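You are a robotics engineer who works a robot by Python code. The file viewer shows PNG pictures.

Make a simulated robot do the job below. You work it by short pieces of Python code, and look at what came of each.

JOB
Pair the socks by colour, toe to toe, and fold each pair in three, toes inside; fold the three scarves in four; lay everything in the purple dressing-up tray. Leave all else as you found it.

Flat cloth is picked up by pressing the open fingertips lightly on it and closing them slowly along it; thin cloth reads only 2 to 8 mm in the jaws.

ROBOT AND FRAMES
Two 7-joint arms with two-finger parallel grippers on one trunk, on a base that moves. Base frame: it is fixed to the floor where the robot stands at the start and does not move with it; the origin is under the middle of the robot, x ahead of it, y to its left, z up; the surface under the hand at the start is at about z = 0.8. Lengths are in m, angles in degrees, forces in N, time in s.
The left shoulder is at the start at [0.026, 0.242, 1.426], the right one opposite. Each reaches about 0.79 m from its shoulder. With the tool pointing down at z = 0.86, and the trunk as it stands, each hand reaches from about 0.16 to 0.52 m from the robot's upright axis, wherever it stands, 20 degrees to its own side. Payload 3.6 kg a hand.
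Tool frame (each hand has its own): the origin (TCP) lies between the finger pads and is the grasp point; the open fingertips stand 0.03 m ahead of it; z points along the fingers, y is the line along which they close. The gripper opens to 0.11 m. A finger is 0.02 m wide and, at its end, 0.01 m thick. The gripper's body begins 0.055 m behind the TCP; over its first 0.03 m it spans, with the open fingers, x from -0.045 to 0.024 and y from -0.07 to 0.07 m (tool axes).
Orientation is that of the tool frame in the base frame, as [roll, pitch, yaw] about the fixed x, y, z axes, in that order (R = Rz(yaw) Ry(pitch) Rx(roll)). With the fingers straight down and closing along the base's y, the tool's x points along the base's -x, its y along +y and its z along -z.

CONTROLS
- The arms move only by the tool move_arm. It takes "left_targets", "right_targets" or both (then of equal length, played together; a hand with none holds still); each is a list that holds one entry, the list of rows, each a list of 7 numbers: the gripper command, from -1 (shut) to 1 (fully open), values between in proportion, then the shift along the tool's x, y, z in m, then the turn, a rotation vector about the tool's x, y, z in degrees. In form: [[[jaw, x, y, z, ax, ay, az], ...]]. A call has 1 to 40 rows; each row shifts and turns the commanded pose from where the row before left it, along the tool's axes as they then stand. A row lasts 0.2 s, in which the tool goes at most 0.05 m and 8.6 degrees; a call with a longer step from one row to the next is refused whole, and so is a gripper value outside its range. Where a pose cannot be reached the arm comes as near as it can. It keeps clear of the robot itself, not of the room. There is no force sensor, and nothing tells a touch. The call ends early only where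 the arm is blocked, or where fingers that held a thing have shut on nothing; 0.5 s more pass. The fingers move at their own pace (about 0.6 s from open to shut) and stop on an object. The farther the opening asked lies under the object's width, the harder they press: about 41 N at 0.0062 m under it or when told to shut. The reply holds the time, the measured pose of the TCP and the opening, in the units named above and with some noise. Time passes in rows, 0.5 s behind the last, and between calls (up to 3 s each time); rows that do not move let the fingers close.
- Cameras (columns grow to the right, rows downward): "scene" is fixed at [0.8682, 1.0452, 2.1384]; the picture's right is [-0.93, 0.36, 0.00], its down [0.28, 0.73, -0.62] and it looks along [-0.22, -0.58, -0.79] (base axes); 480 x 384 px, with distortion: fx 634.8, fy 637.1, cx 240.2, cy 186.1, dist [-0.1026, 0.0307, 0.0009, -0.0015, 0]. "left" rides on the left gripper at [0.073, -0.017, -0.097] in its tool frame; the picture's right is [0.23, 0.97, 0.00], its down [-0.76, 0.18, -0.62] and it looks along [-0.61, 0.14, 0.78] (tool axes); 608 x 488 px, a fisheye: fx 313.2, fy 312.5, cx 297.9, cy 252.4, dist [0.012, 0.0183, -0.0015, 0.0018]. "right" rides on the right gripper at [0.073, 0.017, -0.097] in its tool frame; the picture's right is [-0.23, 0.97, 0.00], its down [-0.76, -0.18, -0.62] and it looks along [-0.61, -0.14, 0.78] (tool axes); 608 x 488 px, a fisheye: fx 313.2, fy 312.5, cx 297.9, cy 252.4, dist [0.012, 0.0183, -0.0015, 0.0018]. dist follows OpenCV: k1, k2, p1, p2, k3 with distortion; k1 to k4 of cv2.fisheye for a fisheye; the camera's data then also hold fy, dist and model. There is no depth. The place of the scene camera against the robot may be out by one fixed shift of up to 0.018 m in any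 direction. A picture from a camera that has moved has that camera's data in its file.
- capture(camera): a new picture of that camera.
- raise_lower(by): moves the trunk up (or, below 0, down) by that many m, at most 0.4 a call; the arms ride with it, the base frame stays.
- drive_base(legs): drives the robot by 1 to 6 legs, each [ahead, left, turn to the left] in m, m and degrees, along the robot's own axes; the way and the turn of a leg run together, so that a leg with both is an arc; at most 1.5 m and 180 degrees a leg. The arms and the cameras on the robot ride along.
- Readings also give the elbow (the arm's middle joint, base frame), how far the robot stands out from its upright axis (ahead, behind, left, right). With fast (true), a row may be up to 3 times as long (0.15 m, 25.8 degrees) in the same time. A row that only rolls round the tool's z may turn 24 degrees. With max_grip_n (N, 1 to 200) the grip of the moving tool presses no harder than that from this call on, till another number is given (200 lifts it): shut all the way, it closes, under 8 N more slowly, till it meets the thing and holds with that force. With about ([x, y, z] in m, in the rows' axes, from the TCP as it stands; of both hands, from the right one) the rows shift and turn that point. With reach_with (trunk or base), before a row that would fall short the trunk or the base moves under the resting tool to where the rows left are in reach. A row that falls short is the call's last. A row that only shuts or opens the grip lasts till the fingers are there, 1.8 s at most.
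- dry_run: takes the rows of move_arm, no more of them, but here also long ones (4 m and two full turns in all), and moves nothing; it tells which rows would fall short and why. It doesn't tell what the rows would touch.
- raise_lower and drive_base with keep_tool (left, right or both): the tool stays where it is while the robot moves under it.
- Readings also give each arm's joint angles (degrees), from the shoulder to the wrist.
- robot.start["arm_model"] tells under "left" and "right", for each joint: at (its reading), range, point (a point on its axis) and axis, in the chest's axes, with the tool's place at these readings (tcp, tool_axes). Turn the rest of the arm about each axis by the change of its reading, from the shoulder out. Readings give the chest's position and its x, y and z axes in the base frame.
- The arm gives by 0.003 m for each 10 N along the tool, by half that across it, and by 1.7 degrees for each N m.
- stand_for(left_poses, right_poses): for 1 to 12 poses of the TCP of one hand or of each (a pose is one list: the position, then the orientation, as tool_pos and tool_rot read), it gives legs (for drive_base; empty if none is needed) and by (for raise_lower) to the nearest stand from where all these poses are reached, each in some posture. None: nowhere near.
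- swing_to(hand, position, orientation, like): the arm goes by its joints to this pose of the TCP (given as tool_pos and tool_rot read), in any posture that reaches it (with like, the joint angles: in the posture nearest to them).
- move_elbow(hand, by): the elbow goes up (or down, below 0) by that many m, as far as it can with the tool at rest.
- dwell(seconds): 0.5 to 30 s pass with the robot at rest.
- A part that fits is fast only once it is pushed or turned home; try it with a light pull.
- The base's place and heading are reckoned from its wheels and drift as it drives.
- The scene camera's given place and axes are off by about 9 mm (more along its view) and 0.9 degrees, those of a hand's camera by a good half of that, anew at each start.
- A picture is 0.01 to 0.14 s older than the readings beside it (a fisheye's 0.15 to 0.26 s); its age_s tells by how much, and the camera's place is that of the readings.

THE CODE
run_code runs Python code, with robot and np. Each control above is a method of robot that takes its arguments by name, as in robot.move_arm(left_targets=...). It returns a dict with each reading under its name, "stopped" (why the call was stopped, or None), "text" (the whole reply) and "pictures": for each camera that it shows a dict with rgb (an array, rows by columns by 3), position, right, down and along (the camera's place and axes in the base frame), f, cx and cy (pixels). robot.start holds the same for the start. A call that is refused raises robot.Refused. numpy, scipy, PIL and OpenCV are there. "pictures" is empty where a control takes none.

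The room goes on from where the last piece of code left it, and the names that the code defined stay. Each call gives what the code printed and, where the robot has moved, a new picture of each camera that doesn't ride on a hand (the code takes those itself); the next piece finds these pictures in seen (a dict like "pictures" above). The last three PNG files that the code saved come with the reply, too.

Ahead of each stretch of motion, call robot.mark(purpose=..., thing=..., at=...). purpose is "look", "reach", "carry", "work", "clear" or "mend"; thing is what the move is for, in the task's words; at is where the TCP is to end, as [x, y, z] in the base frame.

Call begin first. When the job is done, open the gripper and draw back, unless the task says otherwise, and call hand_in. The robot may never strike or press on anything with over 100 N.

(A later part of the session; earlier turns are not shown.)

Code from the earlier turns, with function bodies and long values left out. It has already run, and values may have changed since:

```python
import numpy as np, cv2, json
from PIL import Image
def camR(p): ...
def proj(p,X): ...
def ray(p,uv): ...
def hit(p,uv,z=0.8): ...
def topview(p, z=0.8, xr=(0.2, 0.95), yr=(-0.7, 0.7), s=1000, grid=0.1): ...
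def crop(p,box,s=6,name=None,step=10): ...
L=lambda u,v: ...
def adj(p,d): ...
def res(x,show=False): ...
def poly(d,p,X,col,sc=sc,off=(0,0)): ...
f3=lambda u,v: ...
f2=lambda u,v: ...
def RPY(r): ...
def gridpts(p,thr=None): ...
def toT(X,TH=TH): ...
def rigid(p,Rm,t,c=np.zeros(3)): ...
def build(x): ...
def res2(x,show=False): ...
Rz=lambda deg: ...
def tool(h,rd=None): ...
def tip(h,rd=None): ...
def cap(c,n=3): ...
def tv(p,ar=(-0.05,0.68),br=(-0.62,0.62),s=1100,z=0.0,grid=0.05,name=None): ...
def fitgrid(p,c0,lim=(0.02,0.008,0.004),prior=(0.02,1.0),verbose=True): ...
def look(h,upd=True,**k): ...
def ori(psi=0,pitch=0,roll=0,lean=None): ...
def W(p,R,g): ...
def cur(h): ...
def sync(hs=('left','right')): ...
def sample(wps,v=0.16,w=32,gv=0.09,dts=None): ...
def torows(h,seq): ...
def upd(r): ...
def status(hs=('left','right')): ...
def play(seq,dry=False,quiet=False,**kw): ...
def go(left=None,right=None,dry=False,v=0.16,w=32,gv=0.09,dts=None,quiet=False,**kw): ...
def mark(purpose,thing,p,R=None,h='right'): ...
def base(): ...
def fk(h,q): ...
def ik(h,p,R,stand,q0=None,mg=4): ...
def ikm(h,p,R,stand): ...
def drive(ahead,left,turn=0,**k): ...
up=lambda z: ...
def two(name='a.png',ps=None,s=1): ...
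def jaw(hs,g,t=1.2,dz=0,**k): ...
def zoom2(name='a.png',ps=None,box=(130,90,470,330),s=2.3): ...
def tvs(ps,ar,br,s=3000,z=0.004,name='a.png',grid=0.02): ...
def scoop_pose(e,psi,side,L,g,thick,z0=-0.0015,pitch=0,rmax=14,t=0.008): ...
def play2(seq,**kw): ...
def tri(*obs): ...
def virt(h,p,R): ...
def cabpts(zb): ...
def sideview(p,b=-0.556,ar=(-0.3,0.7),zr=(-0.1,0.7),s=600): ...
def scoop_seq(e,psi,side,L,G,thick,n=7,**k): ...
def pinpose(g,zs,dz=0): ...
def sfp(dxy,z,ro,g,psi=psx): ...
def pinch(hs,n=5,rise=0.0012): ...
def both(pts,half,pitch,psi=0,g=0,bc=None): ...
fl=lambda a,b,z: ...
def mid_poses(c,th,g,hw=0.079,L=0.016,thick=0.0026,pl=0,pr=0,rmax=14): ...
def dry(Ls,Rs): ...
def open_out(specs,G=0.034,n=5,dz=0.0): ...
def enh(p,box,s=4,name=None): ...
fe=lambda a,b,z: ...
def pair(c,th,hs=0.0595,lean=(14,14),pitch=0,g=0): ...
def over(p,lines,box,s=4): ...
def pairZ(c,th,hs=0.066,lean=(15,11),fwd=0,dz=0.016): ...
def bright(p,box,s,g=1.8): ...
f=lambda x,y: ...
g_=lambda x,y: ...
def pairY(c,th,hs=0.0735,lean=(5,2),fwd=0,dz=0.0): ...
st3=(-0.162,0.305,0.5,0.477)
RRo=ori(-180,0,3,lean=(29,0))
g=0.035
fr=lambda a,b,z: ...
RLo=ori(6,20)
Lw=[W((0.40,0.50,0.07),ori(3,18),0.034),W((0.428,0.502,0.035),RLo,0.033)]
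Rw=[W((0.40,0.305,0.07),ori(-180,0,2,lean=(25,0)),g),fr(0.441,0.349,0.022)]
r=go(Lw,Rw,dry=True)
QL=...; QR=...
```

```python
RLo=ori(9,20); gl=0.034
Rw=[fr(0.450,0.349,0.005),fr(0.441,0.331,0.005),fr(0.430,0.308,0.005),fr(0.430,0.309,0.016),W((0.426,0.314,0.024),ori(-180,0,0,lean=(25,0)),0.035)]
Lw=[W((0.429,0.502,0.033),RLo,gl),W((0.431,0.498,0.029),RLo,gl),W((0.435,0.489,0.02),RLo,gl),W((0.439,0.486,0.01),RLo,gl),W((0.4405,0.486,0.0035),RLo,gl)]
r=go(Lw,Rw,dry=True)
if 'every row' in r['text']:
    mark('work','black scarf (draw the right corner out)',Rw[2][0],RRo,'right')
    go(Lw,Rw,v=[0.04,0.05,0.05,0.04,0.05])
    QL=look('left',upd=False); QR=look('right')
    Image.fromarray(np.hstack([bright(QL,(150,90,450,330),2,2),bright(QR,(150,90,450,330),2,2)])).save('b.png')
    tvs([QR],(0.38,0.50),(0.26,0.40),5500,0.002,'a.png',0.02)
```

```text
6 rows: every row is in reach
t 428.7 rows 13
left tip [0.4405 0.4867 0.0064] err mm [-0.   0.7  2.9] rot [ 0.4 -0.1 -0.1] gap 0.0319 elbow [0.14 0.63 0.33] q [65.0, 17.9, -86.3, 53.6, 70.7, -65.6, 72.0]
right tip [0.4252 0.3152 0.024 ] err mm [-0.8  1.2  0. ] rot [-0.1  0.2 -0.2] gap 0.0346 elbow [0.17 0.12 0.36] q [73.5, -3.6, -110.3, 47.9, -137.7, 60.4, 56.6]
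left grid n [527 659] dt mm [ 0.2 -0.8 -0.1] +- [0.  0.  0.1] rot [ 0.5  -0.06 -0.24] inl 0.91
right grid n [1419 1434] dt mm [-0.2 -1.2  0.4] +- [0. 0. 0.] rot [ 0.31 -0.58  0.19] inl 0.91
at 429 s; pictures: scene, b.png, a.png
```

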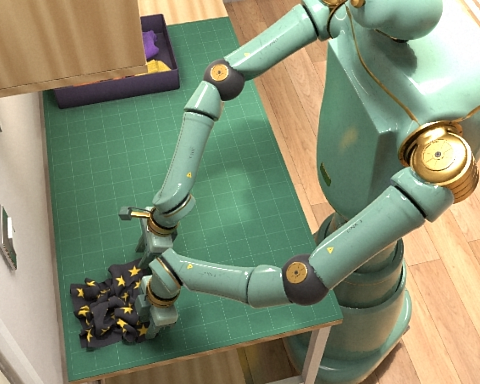

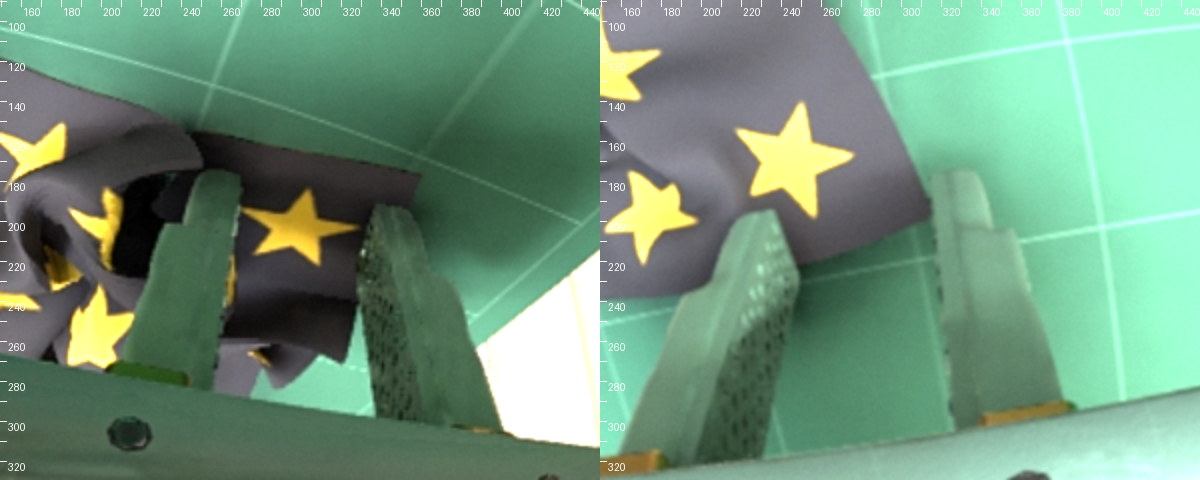

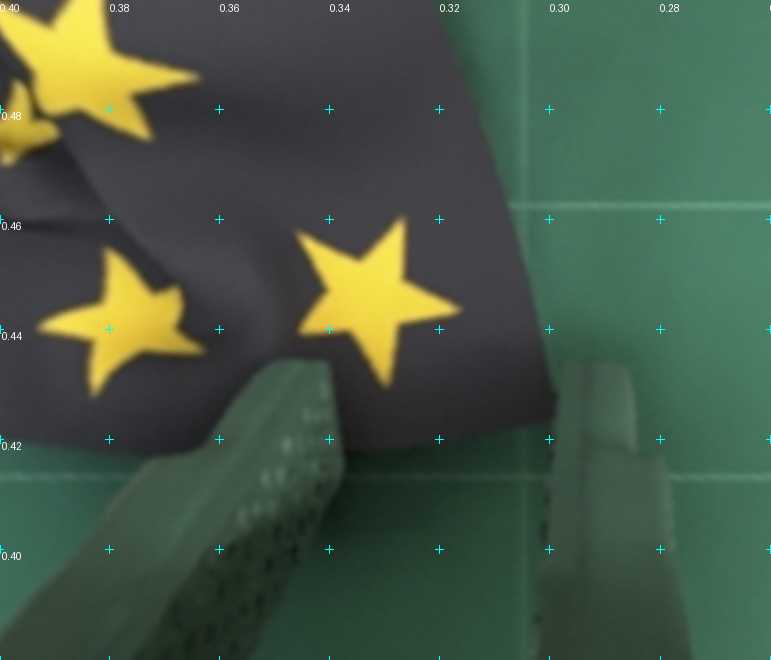

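```python
RRo=ori(-175,-26)
w=W((0.440,0.3245,0.0046),RRo,0.035)
Rw=[W((0.436,0.323,0.016),RRo,0.035),w]
r=go(None,Rw,dry=True)
if 'every row' in r['text']:
    mark('reach','black scarf (near right corner)',w[0],RRo,'right')
    go(None,Rw,v=0.05)
    Q0=look('right',upd=False)
    mark('work','black scarf (pinch both corners)',w[0],RRo,'right')
    pinch(['left','right'],n=6,rise=0.001)
    QL=look('left',upd=False); QR=look('right',upd=False)
    Image.fromarray(np.hstack([bright(q,(190,110,410,320),2,2) for q in (QL,Q0,QR)])).save('b.png')
```

```text
4 rows: every row is in reach
t 429.9 rows 5
right tip [0.4388 0.3251 0.0075] err mm [-1.2  0.6  2.9] rot [-0.1 -0.   0.3] gap 0.0346 elbow [0.16 0.15 0.34] q [69.3, -9.0, -108.0, 34.0, -133.0, 53.3, 45.7]
right grid n [1105 1193] dt mm [ 0.1  1.3 -0. ] +- [0. 0. 0.] rot [ 0.4  -0.6   0.23] inl 0.94
t 437.9
left tip [0.4382 0.4861 0.0069] err mm [-0.6  0.3  2.4] rot [ 0.1 -0.3  0.1] gap 0.0072 elbow [0.14 0.63 0.33] q [64.9, 18.3, -86.5, 54.9, 70.1, -66.1, 73.1]
right tip [0.4411 0.3264 0.0077] err mm [-0.6  1.7  2.1] rot [ 0.1  0.3 -0.2] gap 0.0017 elbow [0.16 0.16 0.34] q [69.1, -9.4, -107.9, 33.0, -132.9, 52.8, 45.0]
left grid n [513 602] dt mm [ 0.2 -0.7 -0.1] +- [0.  0.  0.1] rot [ 0.47 -0.02 -0.21] inl 0.9
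right grid n [1131 1312] dt mm [0.5 1.5 0. ] +- [0. 0. 0.] rot [ 0.32 -0.65  0.21] inl 0.9
at 438 s; pictures: scene, b.png
```

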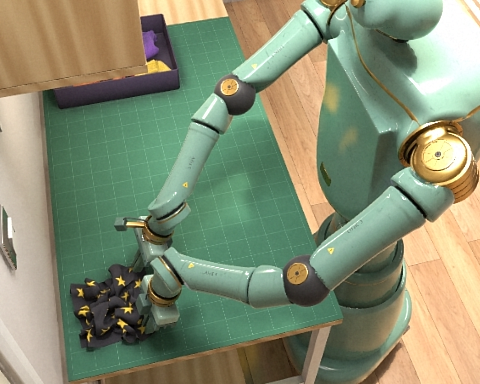

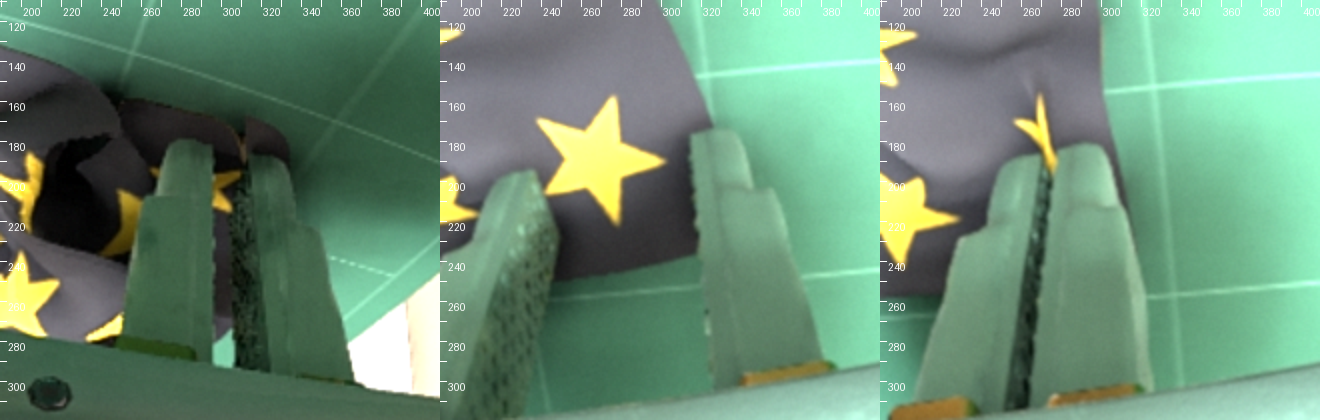

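```python
def bothB(pts,half,lean,psi=0,dR=(0,0,0),dlean=0):
    n=len(pts); half=np.broadcast_to(half,(n,)); lean=np.broadcast_to(lean,(n,))
    return ([W((a,b+hf,z),ori(psi,ln),0) for (a,b,z),hf,ln in zip(pts,half,lean)],[W(np.array((a,b-hf,z))+dR,ori(-180+psi,-(ln+dlean)),0) for (a,b,z),hf,ln in zip(pts,half,lean)])
Lw,Rw=bothB([(0.425,0.40,0.035),(0.385,0.375,0.075),(0.325,0.345,0.125)],[0.088,0.102,0.113],[19,15,11],dlean=4)
r=go(Lw,Rw,dry=True)
if 'every row' in r['text']:
    mark('work','black scarf (lift and spread)',Rw[-1][0],Rw[-1][1],'right')
    go(Lw,Rw,v=[0.07,0.11,0.11])
    QL=look('left',upd=False); QR=look('right',upd=False)
    Image.fromarray(np.hstack([bright(q,(0,0,608,400),1,1.7) for q in (QL,QR)])).resize((1580,520)).save('a.png')
    S=cap('scene',3); Image.fromarray(bright(S,(50,200,250,360),5,1.5)).save('c.png')
```

```text
9 rows: every row is in reach
t 440.8 rows 12
left tip [0.3253 0.4589 0.1261] err mm [0.3 0.9 1.1] rot [-0.1 -0.2 -0.1] gap 0.0011 elbow [0.13 0.71 0.39] q [75.9, 34.6, -88.9, 98.2, 91.0, -93.1, 92.6]
right tip [0.3253 0.2327 0.1247] err mm [ 0.3  0.7 -0.3] rot [-0. -0.  0.] gap 0.0017 elbow [ 0.19 -0.01  0.45] q [91.5, 21.7, -112.3, 97.4, -134.2, 76.8, 63.9]
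left grid n [766 905] dt mm [0.2 1.  0.7] +- [0.1 0.1 0.1] rot [ 0.52 -0.32 -0.18] inl 0.97
right grid n [1843 2018] dt mm [-0.9 -0.3 -0.8] +- [0.1 0.1 0.1] rot [ 0.17 -0.68  0.15] inl 0.95
at 441 s; pictures: scene, a.png, c.png
```

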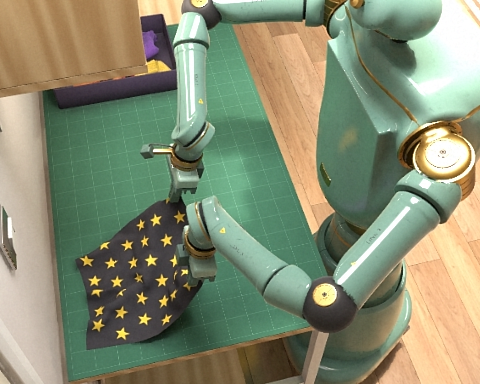

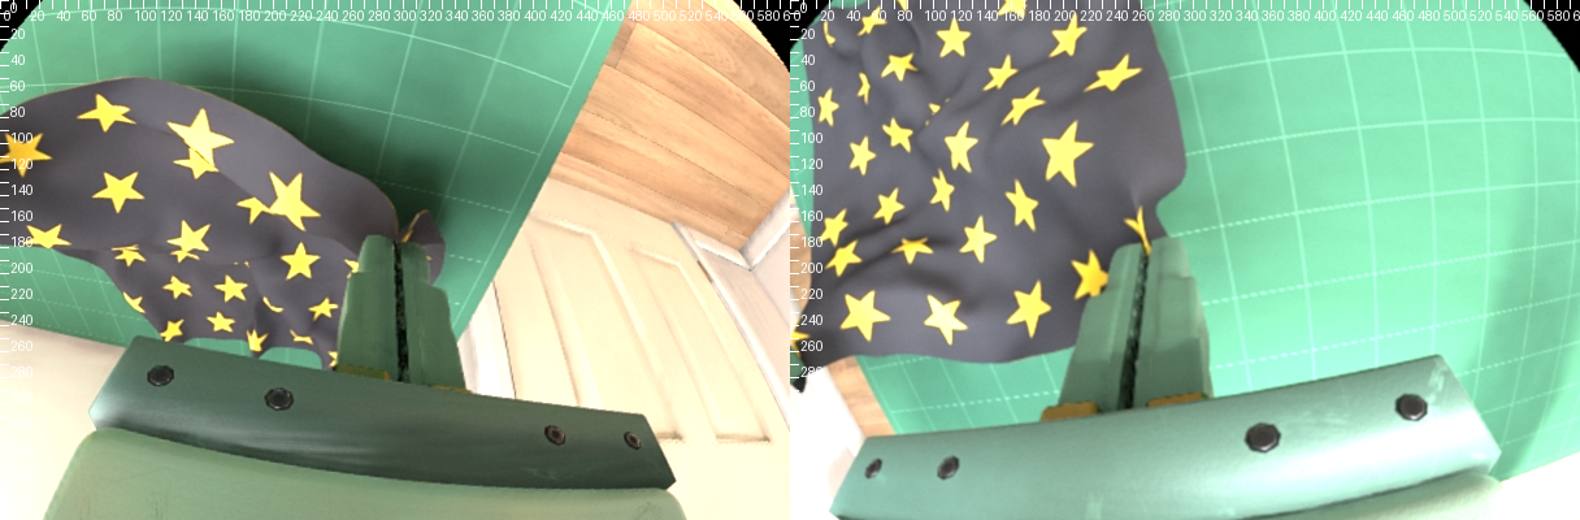

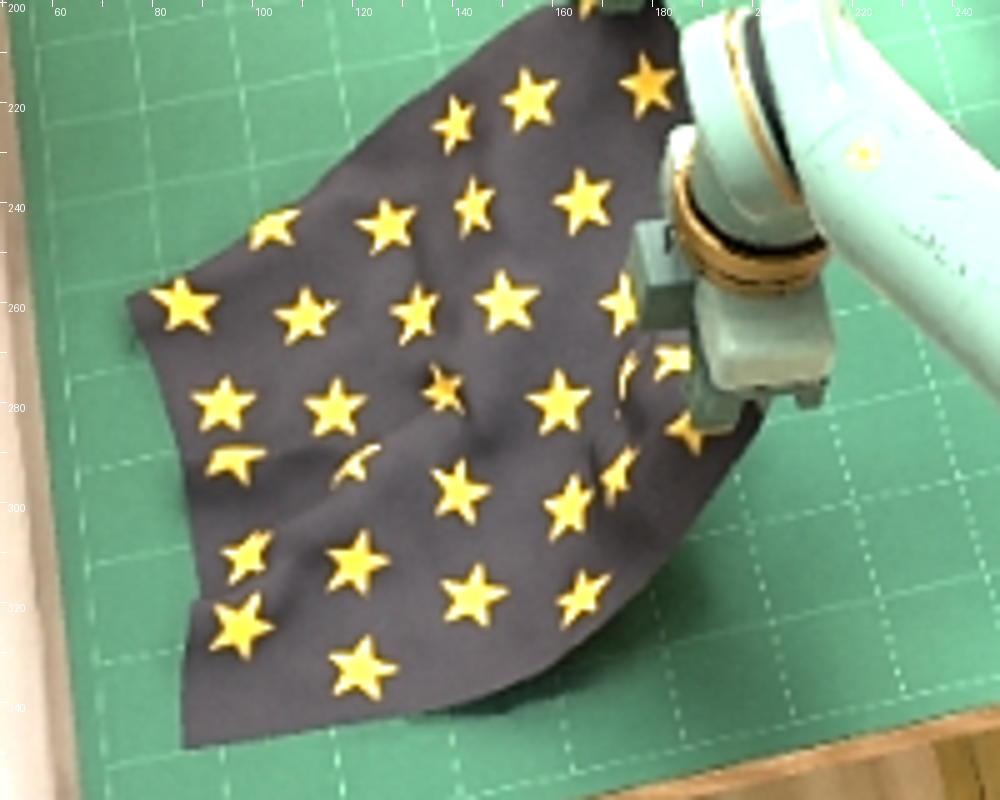

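```python
pts=[tri((QL,f(*a)),(QR,g_(*b))) for a,b in [((291,202),(864,315)),((203,134),(944,315)),((105,112),(1030,309)),((22,151),(1090,275))]]
for p in pts: print(p)
X=np.array([tip('left')]+[p[0] for p in pts]+[tip('right')]); d=np.linalg.norm(np.diff(X,axis=0),axis=1); print(d,d.sum())
```

```text
(array([0.3298, 0.4147, 0.0914]), np.float64(0.0006))
(array([0.3118, 0.3672, 0.0739]), np.float64(0.0011))
(array([0.3035, 0.3121, 0.072 ]), np.float64(0.0005))
(array([0.3176, 0.2671, 0.0907]), np.float64(0.0012))
[0.05636713 0.05372616 0.05575401 0.05072968 0.04901572] 0.26559270338898244
at 441 s; pictures: none, as the robot has not moved
```

```python
bc=0.27
Lw,Rw=bothB([(0.25,0.31,0.20),(0.18,0.282,0.29),(0.128,bc,0.345)],[0.125,0.131,0.132],[5,-2,-12],dlean=0)
r=go(Lw,Rw,dry=True)
if 'every row' in r['text']:
    mark('work','black scarf (hang it for the first fold)',Rw[-1][0],Rw[-1][1],'right')
    go(Lw,Rw,v=[0.14,0.13,0.07])
    upd(robot.dwell(seconds=1.0))
    QL=look('left',upd=False); QR=look('right',upd=False)
    Image.fromarray(np.hstack([bright(q,(0,0,608,400),1,1.7) for q in (QL,QR)])).resize((1580,520)).save('a.png')
    S=cap('scene',3); Image.fromarray(bright(S,(180,100,340,280),5,1.5)).save('c.png')
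```

```text
12 rows: every row is in reach
t 444.6 rows 16
left tip [0.1266 0.4023 0.3461] err mm [-1.4  0.3  1.1] rot [0.1 0.1 0.2] gap 0.0011 elbow [0.14 0.7  0.56] q [111.2, 32.5, -90.2, 122.2, 154.0, -109.8, 123.5]
right tip [0.1265 0.1397 0.3453] err mm [-1.5  1.7  0.3] rot [ 0.2 -0.1  0. ] gap 0.0017 elbow [ 0.11 -0.13  0.57] q [118.1, 47.3, -98.8, 130.1, -94.1, 106.7, 48.0]
left grid n [2122 2053] dt mm [2.7 4.3 0.9] +- [0.3 0.2 0.2] rot [ 0.44 -0.22 -0.21] inl 0.94
right grid n [1491 1503] dt mm [ 1.1 -1.8 -2.9] +- [0.6 0.2 0.1] rot [-0.11 -0.53 -0.14] inl 0.95
at 447 s; pictures: scene, a.png, c.png
```

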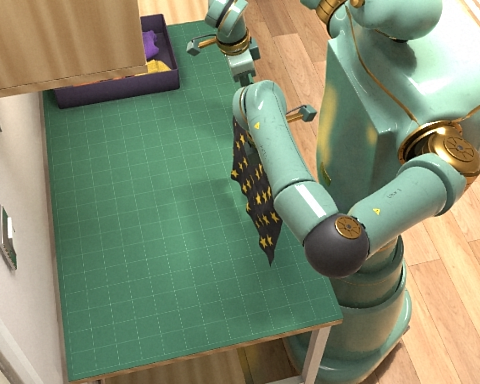

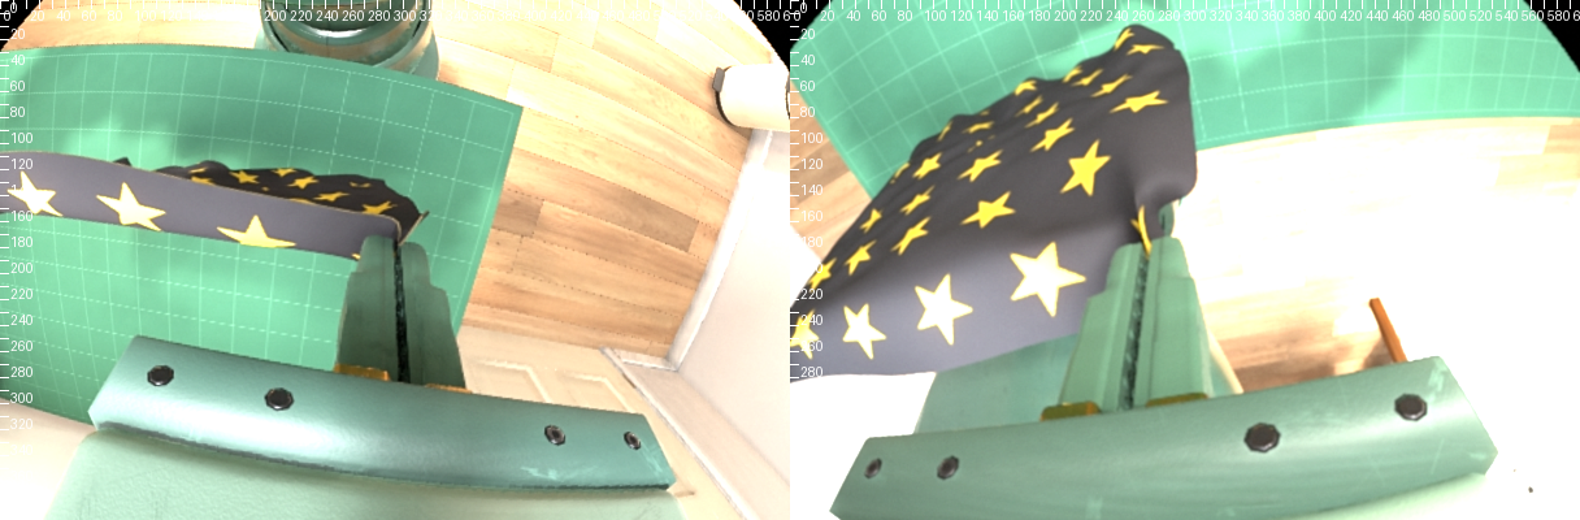

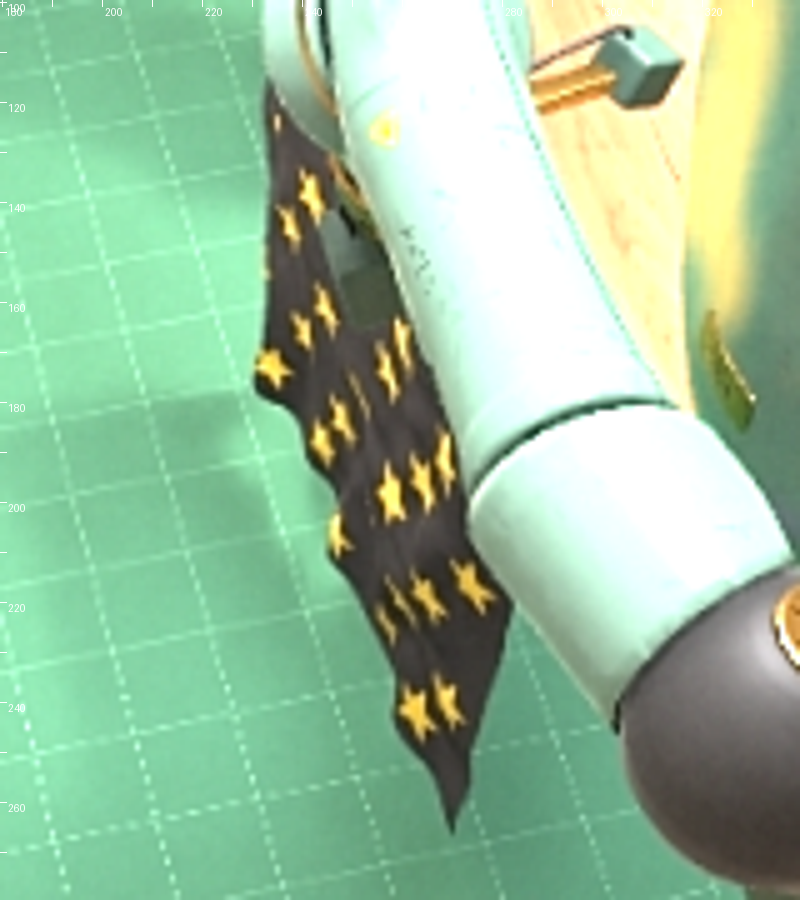

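```python
Image.fromarray(bright(QR,(40,0,330,200),4,1.8)).save('a.png'); Image.fromarray(bright(QL,(70,100,340,200),4,2.5)).save('b.png'); Image.fromarray(bright(S,(220,130,290,275),6,1.5)).save('c.png')
print(tri((QR,g_(1128,38)),(S,(234,173))), tri((QR,g_(1027,87)),(S,(247,206))),tri((QL,f(383,180)),(S,(270,266))),tri((QL,f(127,159)),(S,(230,176))))
```

```text
(array([0.1594, 0.1523, 0.0689]), np.float64(0.003)) (array([0.1482, 0.2559, 0.0646]), np.float64(0.0011)) (array([0.1326, 0.4169, 0.0365]), np.float64(0.0025)) (array([ 0.1517,  0.0762, -0.0298]), np.float64(0.0062))
at 447 s; pictures: a.png, b.png, c.png
```

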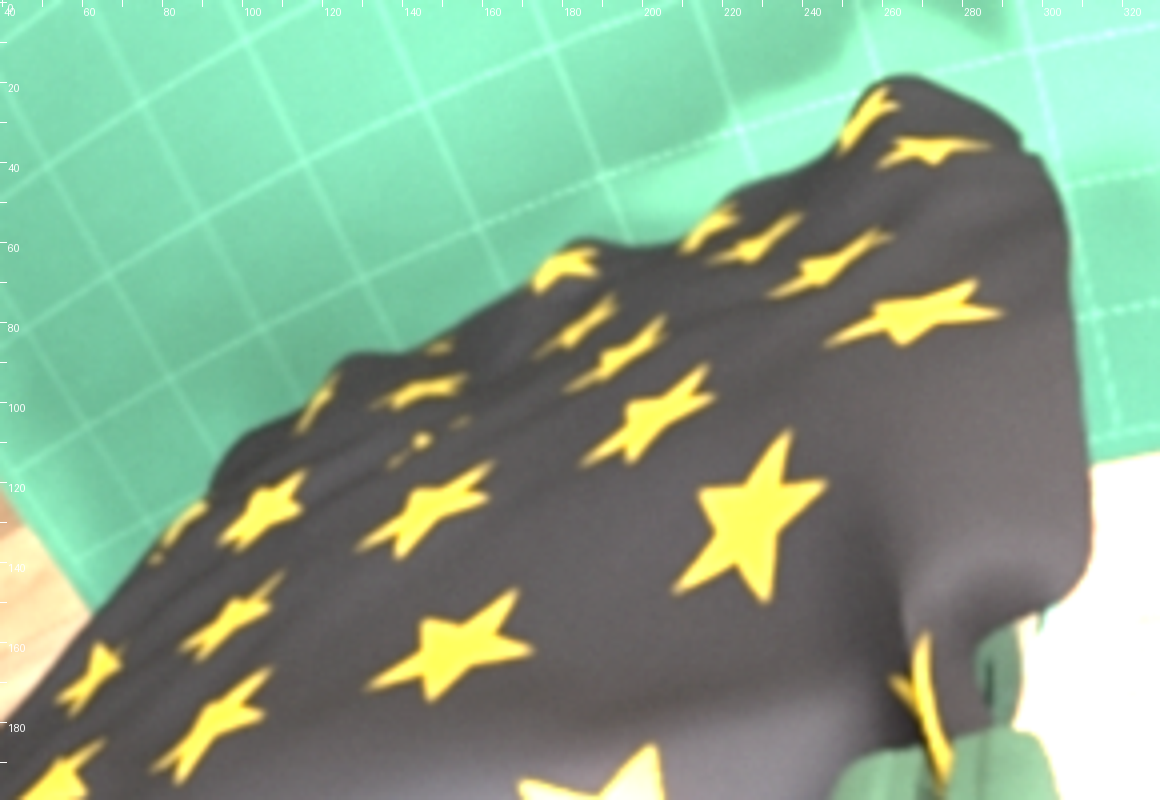

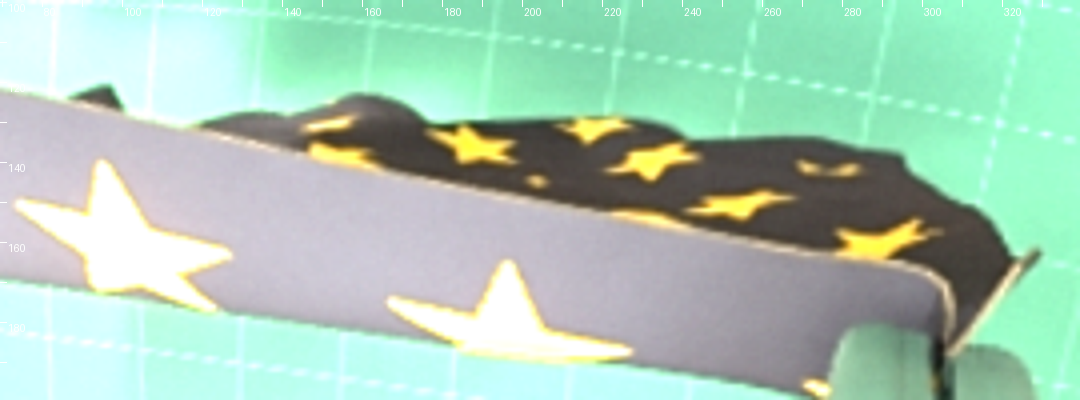

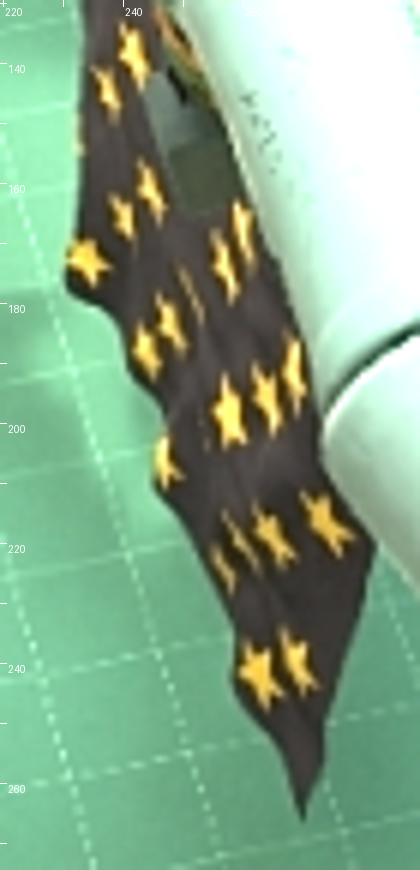

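```python
print(tri((QL,(96,121)),(QR,(294,35))))
pts=[(0.133,bc,0.322),(0.158,bc,0.286),(0.222,bc,0.23),(0.296,bc,0.152)]
Lw,Rw=bothB(pts,0.132,[-11,-7,0,6],dR=(-0.014,0,-0.004),dlean=-3)
r=go(Lw,Rw,dry=True)
if 'every row' in r['text']:
    mark('work','black scarf (first fold: lay the lower half)',Rw[-1][0],Rw[-1][1],'right')
    go(Lw,Rw,v=[0.04,0.06,0.09,0.1])
    QL=look('left',upd=False); QR=look('right',upd=False)
    Image.fromarray(np.hstack([bright(q,(0,0,608,400),1,1.7) for q in (QL,QR)])).resize((1580,520)).save('a.png')
    S=cap('scene',3); Image.fromarray(bright(S,(160,130,340,310),5,1.5)).save('c.png')
    tvs([QL,S],(0.08,0.34),(0.06,0.48),1800,0.002,'b.png',0.02)
```

```text
(array([0.1423, 0.1167, 0.053 ]), np.float64(0.0004))
11 rows: every row is in reach
t 451.7 rows 20
left tip [0.2958 0.4026 0.1527] err mm [-0.2  0.6  0.7] rot [ 0.3 -0.  -0.1] gap 0.0011 elbow [0.16 0.68 0.41] q [81.6, 27.2, -92.3, 98.6, 101.7, -98.0, 101.6]
right tip [0.2813 0.1393 0.1477] err mm [-0.7  1.3 -0.3] rot [-0.  0.  0.] gap 0.0017 elbow [ 0.15 -0.09  0.47] q [95.2, 38.2, -112.2, 106.3, -121.8, 80.4, 48.8]
left grid n [1258 1367] dt mm [0.8 0.3 1.2] +- [0.1 0.1 0.1] rot [ 0.84 -0.03 -0.21] inl 0.97
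right grid n [2688 3026] dt mm [ 0.9 -1.3 -1.7] +- [0.1 0.1 0. ] rot [ 0.12 -0.4  -0.04] inl 0.9
at 452 s; pictures: scene, a.png, c.png, b.png
```

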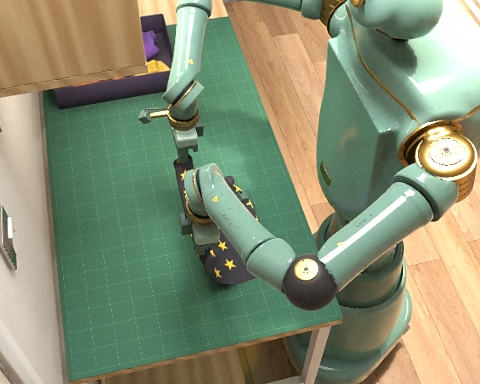

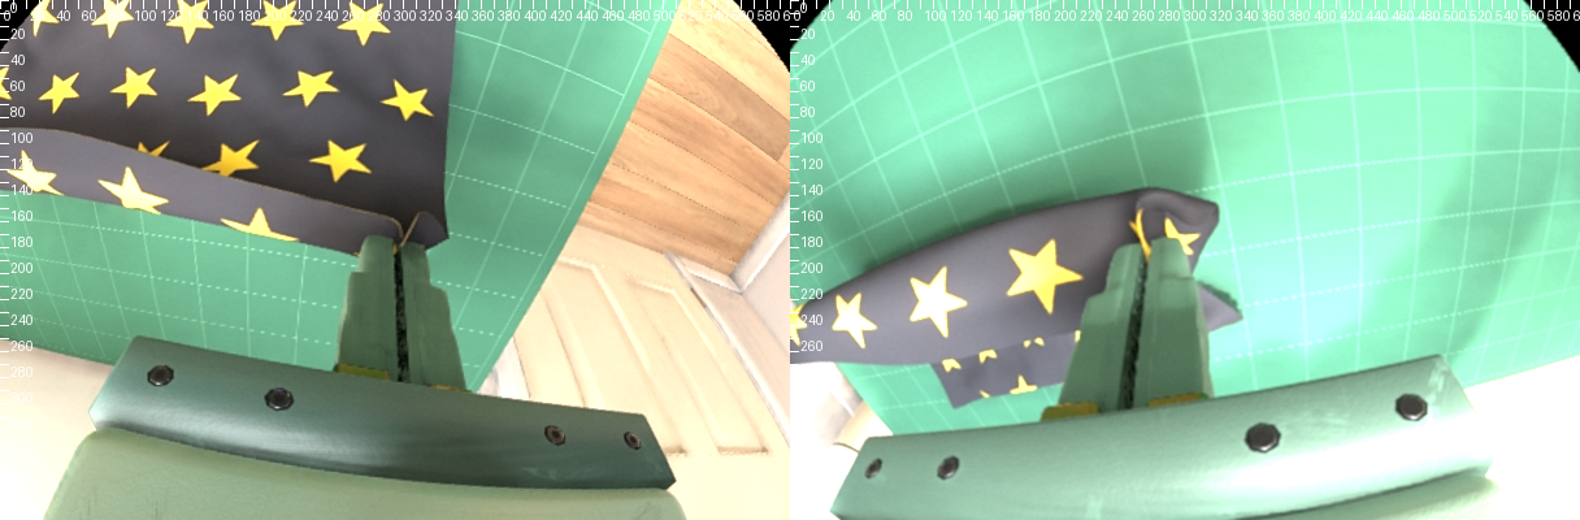

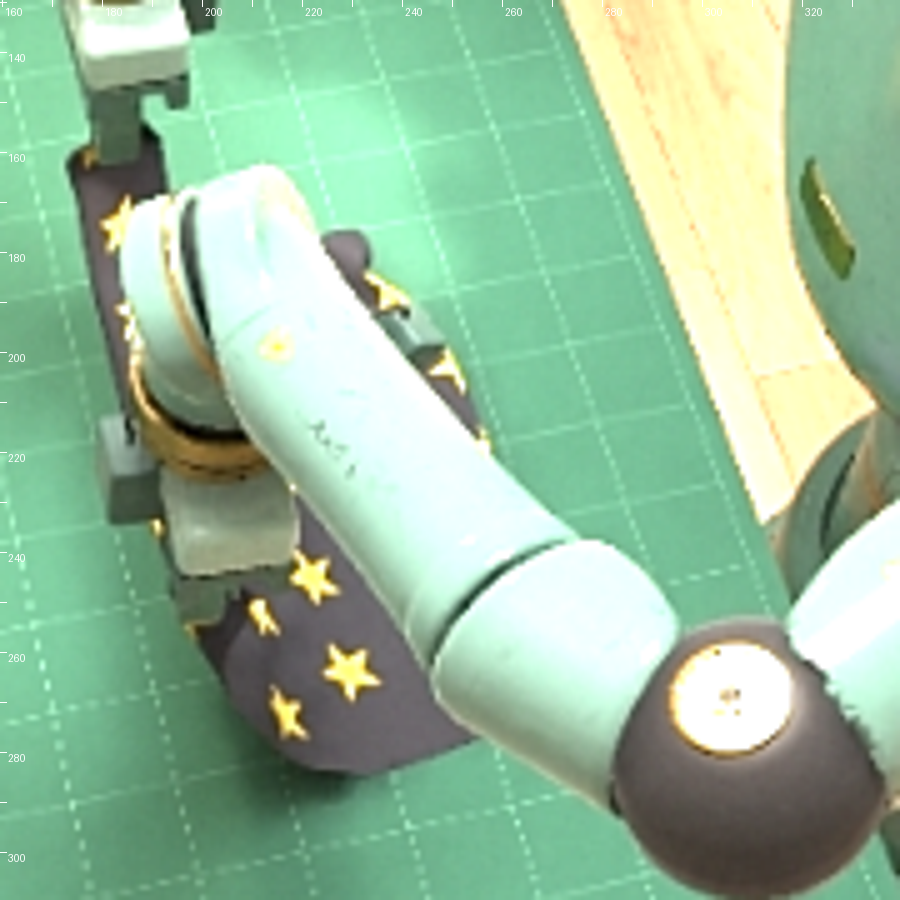

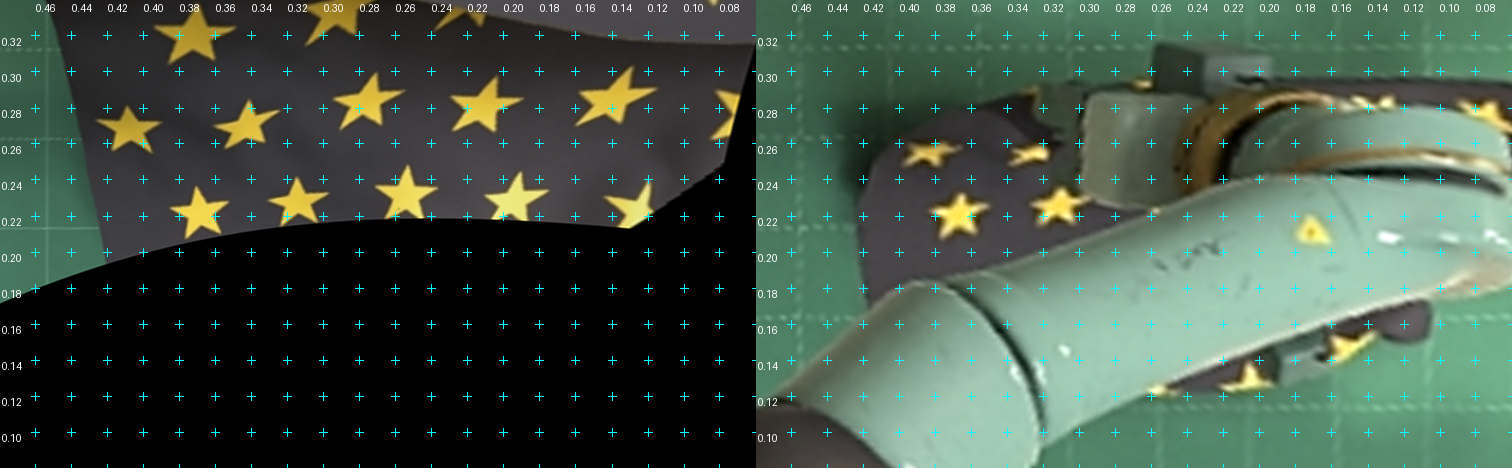

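```python
Lw,Rw=bothB([(0.33,bc,0.153),(0.362,bc,0.152)],0.132,[9,12],dR=(-0.006,0,-0.002),dlean=-2)
r=go(Lw,Rw,dry=True)
if 'every row' in r['text']:
    mark('mend','black scarf (roll the tucked hem out)',Rw[-1][0],Rw[-1][1],'right')
    go(Lw,Rw,v=0.07)
    QL=look('left',upd=False); QR=look('right',upd=False)
    Image.fromarray(np.hstack([bright(q,(0,0,608,400),1,1.7) for q in (QL,QR)])).resize((1580,520)).save('a.png')
    S=cap('scene',3); Image.fromarray(bright(S,(130,130,310,310),5,1.5)).save('c.png')
    tvs([QR,S],(0.08,0.36),(0.06,0.48),1800,0.002,'b.png',0.02)
```

```text
5 rows: every row is in reach
t 453.9 rows 8
left tip [0.3619 0.4025 0.1533] err mm [-0.1  0.5  1.3] rot [ 0.2  0.1 -0.3] gap 0.0011 elbow [0.16 0.66 0.4 ] q [80.3, 23.5, -88.7, 87.1, 95.1, -95.2, 93.0]
right tip [0.3557 0.139  0.1503] err mm [-0.3  1.   0.3] rot [ 0.   0.  -0.1] gap 0.0017 elbow [ 0.17 -0.08  0.47] q [94.6, 34.3, -110.5, 94.5, -123.0, 76.9, 43.9]
left grid n [1020 1129] dt mm [0.3 0.7 1. ] +- [0.2 0.1 0.1] rot [ 0.54 -0.15 -0.13] inl 0.98
right grid n [2966 3114] dt mm [ 0.4 -0.4 -1.3] +- [0.1 0.1 0. ] rot [ 0.14 -0.51  0.05] inl 0.93
at 454 s; pictures: scene, a.png, c.png, b.png
```

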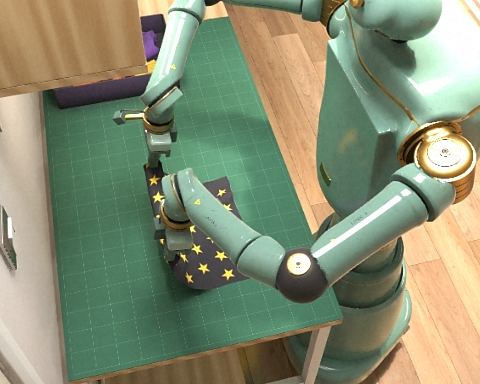

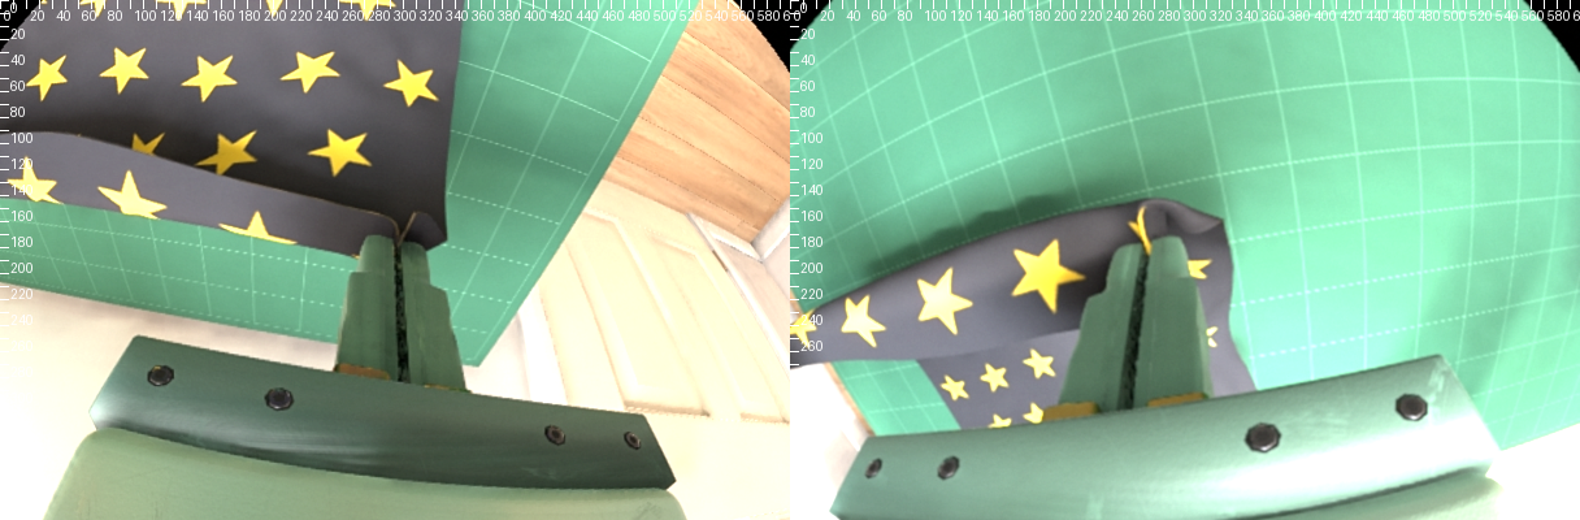

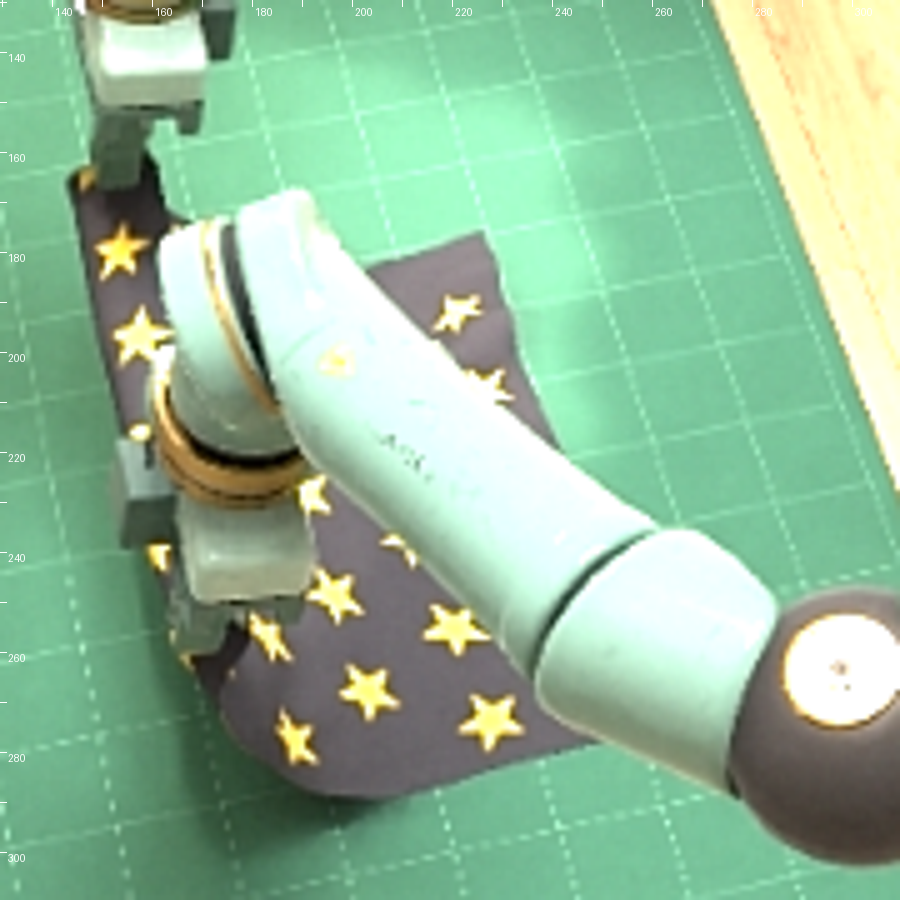

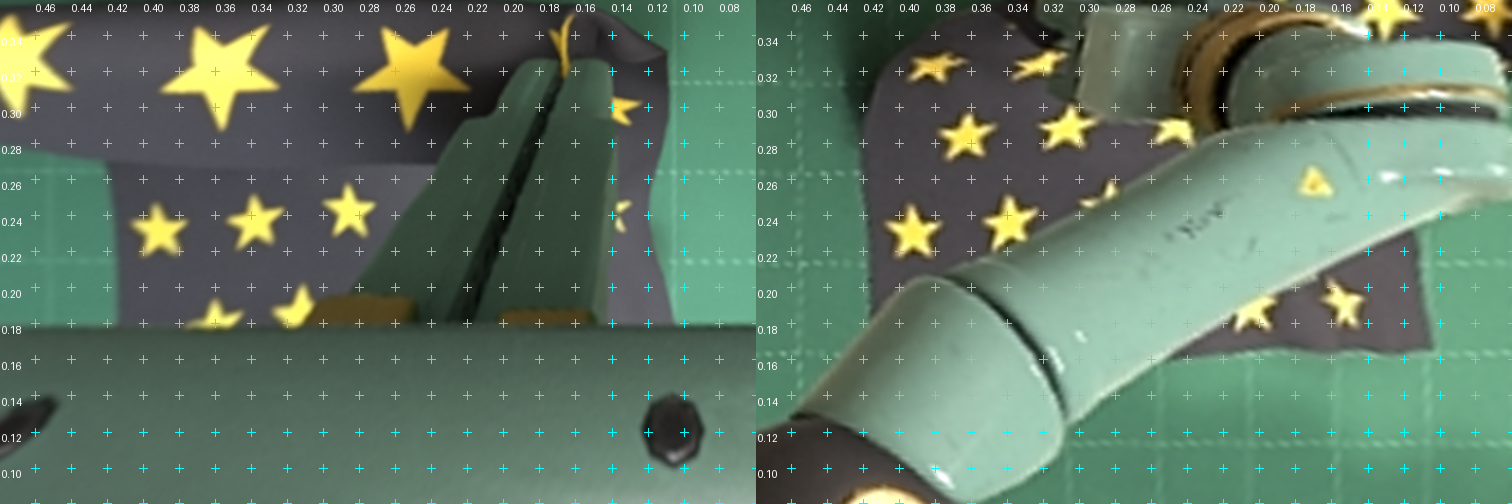

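```python
Lw,Rw=bothB([(0.345,bc-0.002,0.125),(0.285,bc-0.004,0.078),(0.215,bc-0.006,0.045)],0.132,[11,8,5],dR=(0.004,0,0),dlean=-2)
r=go(Lw,Rw,dry=True)
if 'every row' in r['text']:
    mark('work','black scarf (first fold: bring the upper half over)',Rw[-1][0],Rw[-1][1],'right')
    go(Lw,Rw,v=0.09)
    QL=look('left'); QR=look('right')
    Image.fromarray(np.hstack([bright(q,(0,0,608,400),1,1.7) for q in (QL,QR)])).resize((1580,520)).save('a.png')
    S=cap('scene',3); Image.fromarray(bright(S,(150,130,330,310),5,1.5)).save('c.png')
    tvs([QL,QR],(0.12,0.36),(0.08,0.45),2000,0.002,'b.png',0.02)
```

```text
8 rows: every row is in reach
t 457.1 rows 13
left tip [0.2151 0.3963 0.046 ] err mm [0.1 0.3 1. ] rot [ 0.2 -0.3 -0.1] gap 0.0011 elbow [0.13 0.68 0.34] q [67.4, 28.2, -97.3, 105.8, 83.0, -92.1, 109.4]
right tip [0.2182 0.1337 0.0453] err mm [-0.8  1.7  0.3] rot [ 0.   0.2 -0.1] gap 0.0017 elbow [ 0.14 -0.1   0.41] q [82.2, 39.0, -117.0, 110.5, -137.4, 72.4, 62.9]
left grid n [1109 1341] dt mm [0.8 1.5 1.9] +- [0.  0.1 0. ] rot [ 0.34 -0.27 -0.25] inl 0.83
right grid n [1459 1568] dt mm [ 0.9  0.3 -0.7] +- [0. 0. 0.] rot [ 0.31 -0.55  0.06] inl 0.8
at 457 s; pictures: scene, a.png, c.png, b.png
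```

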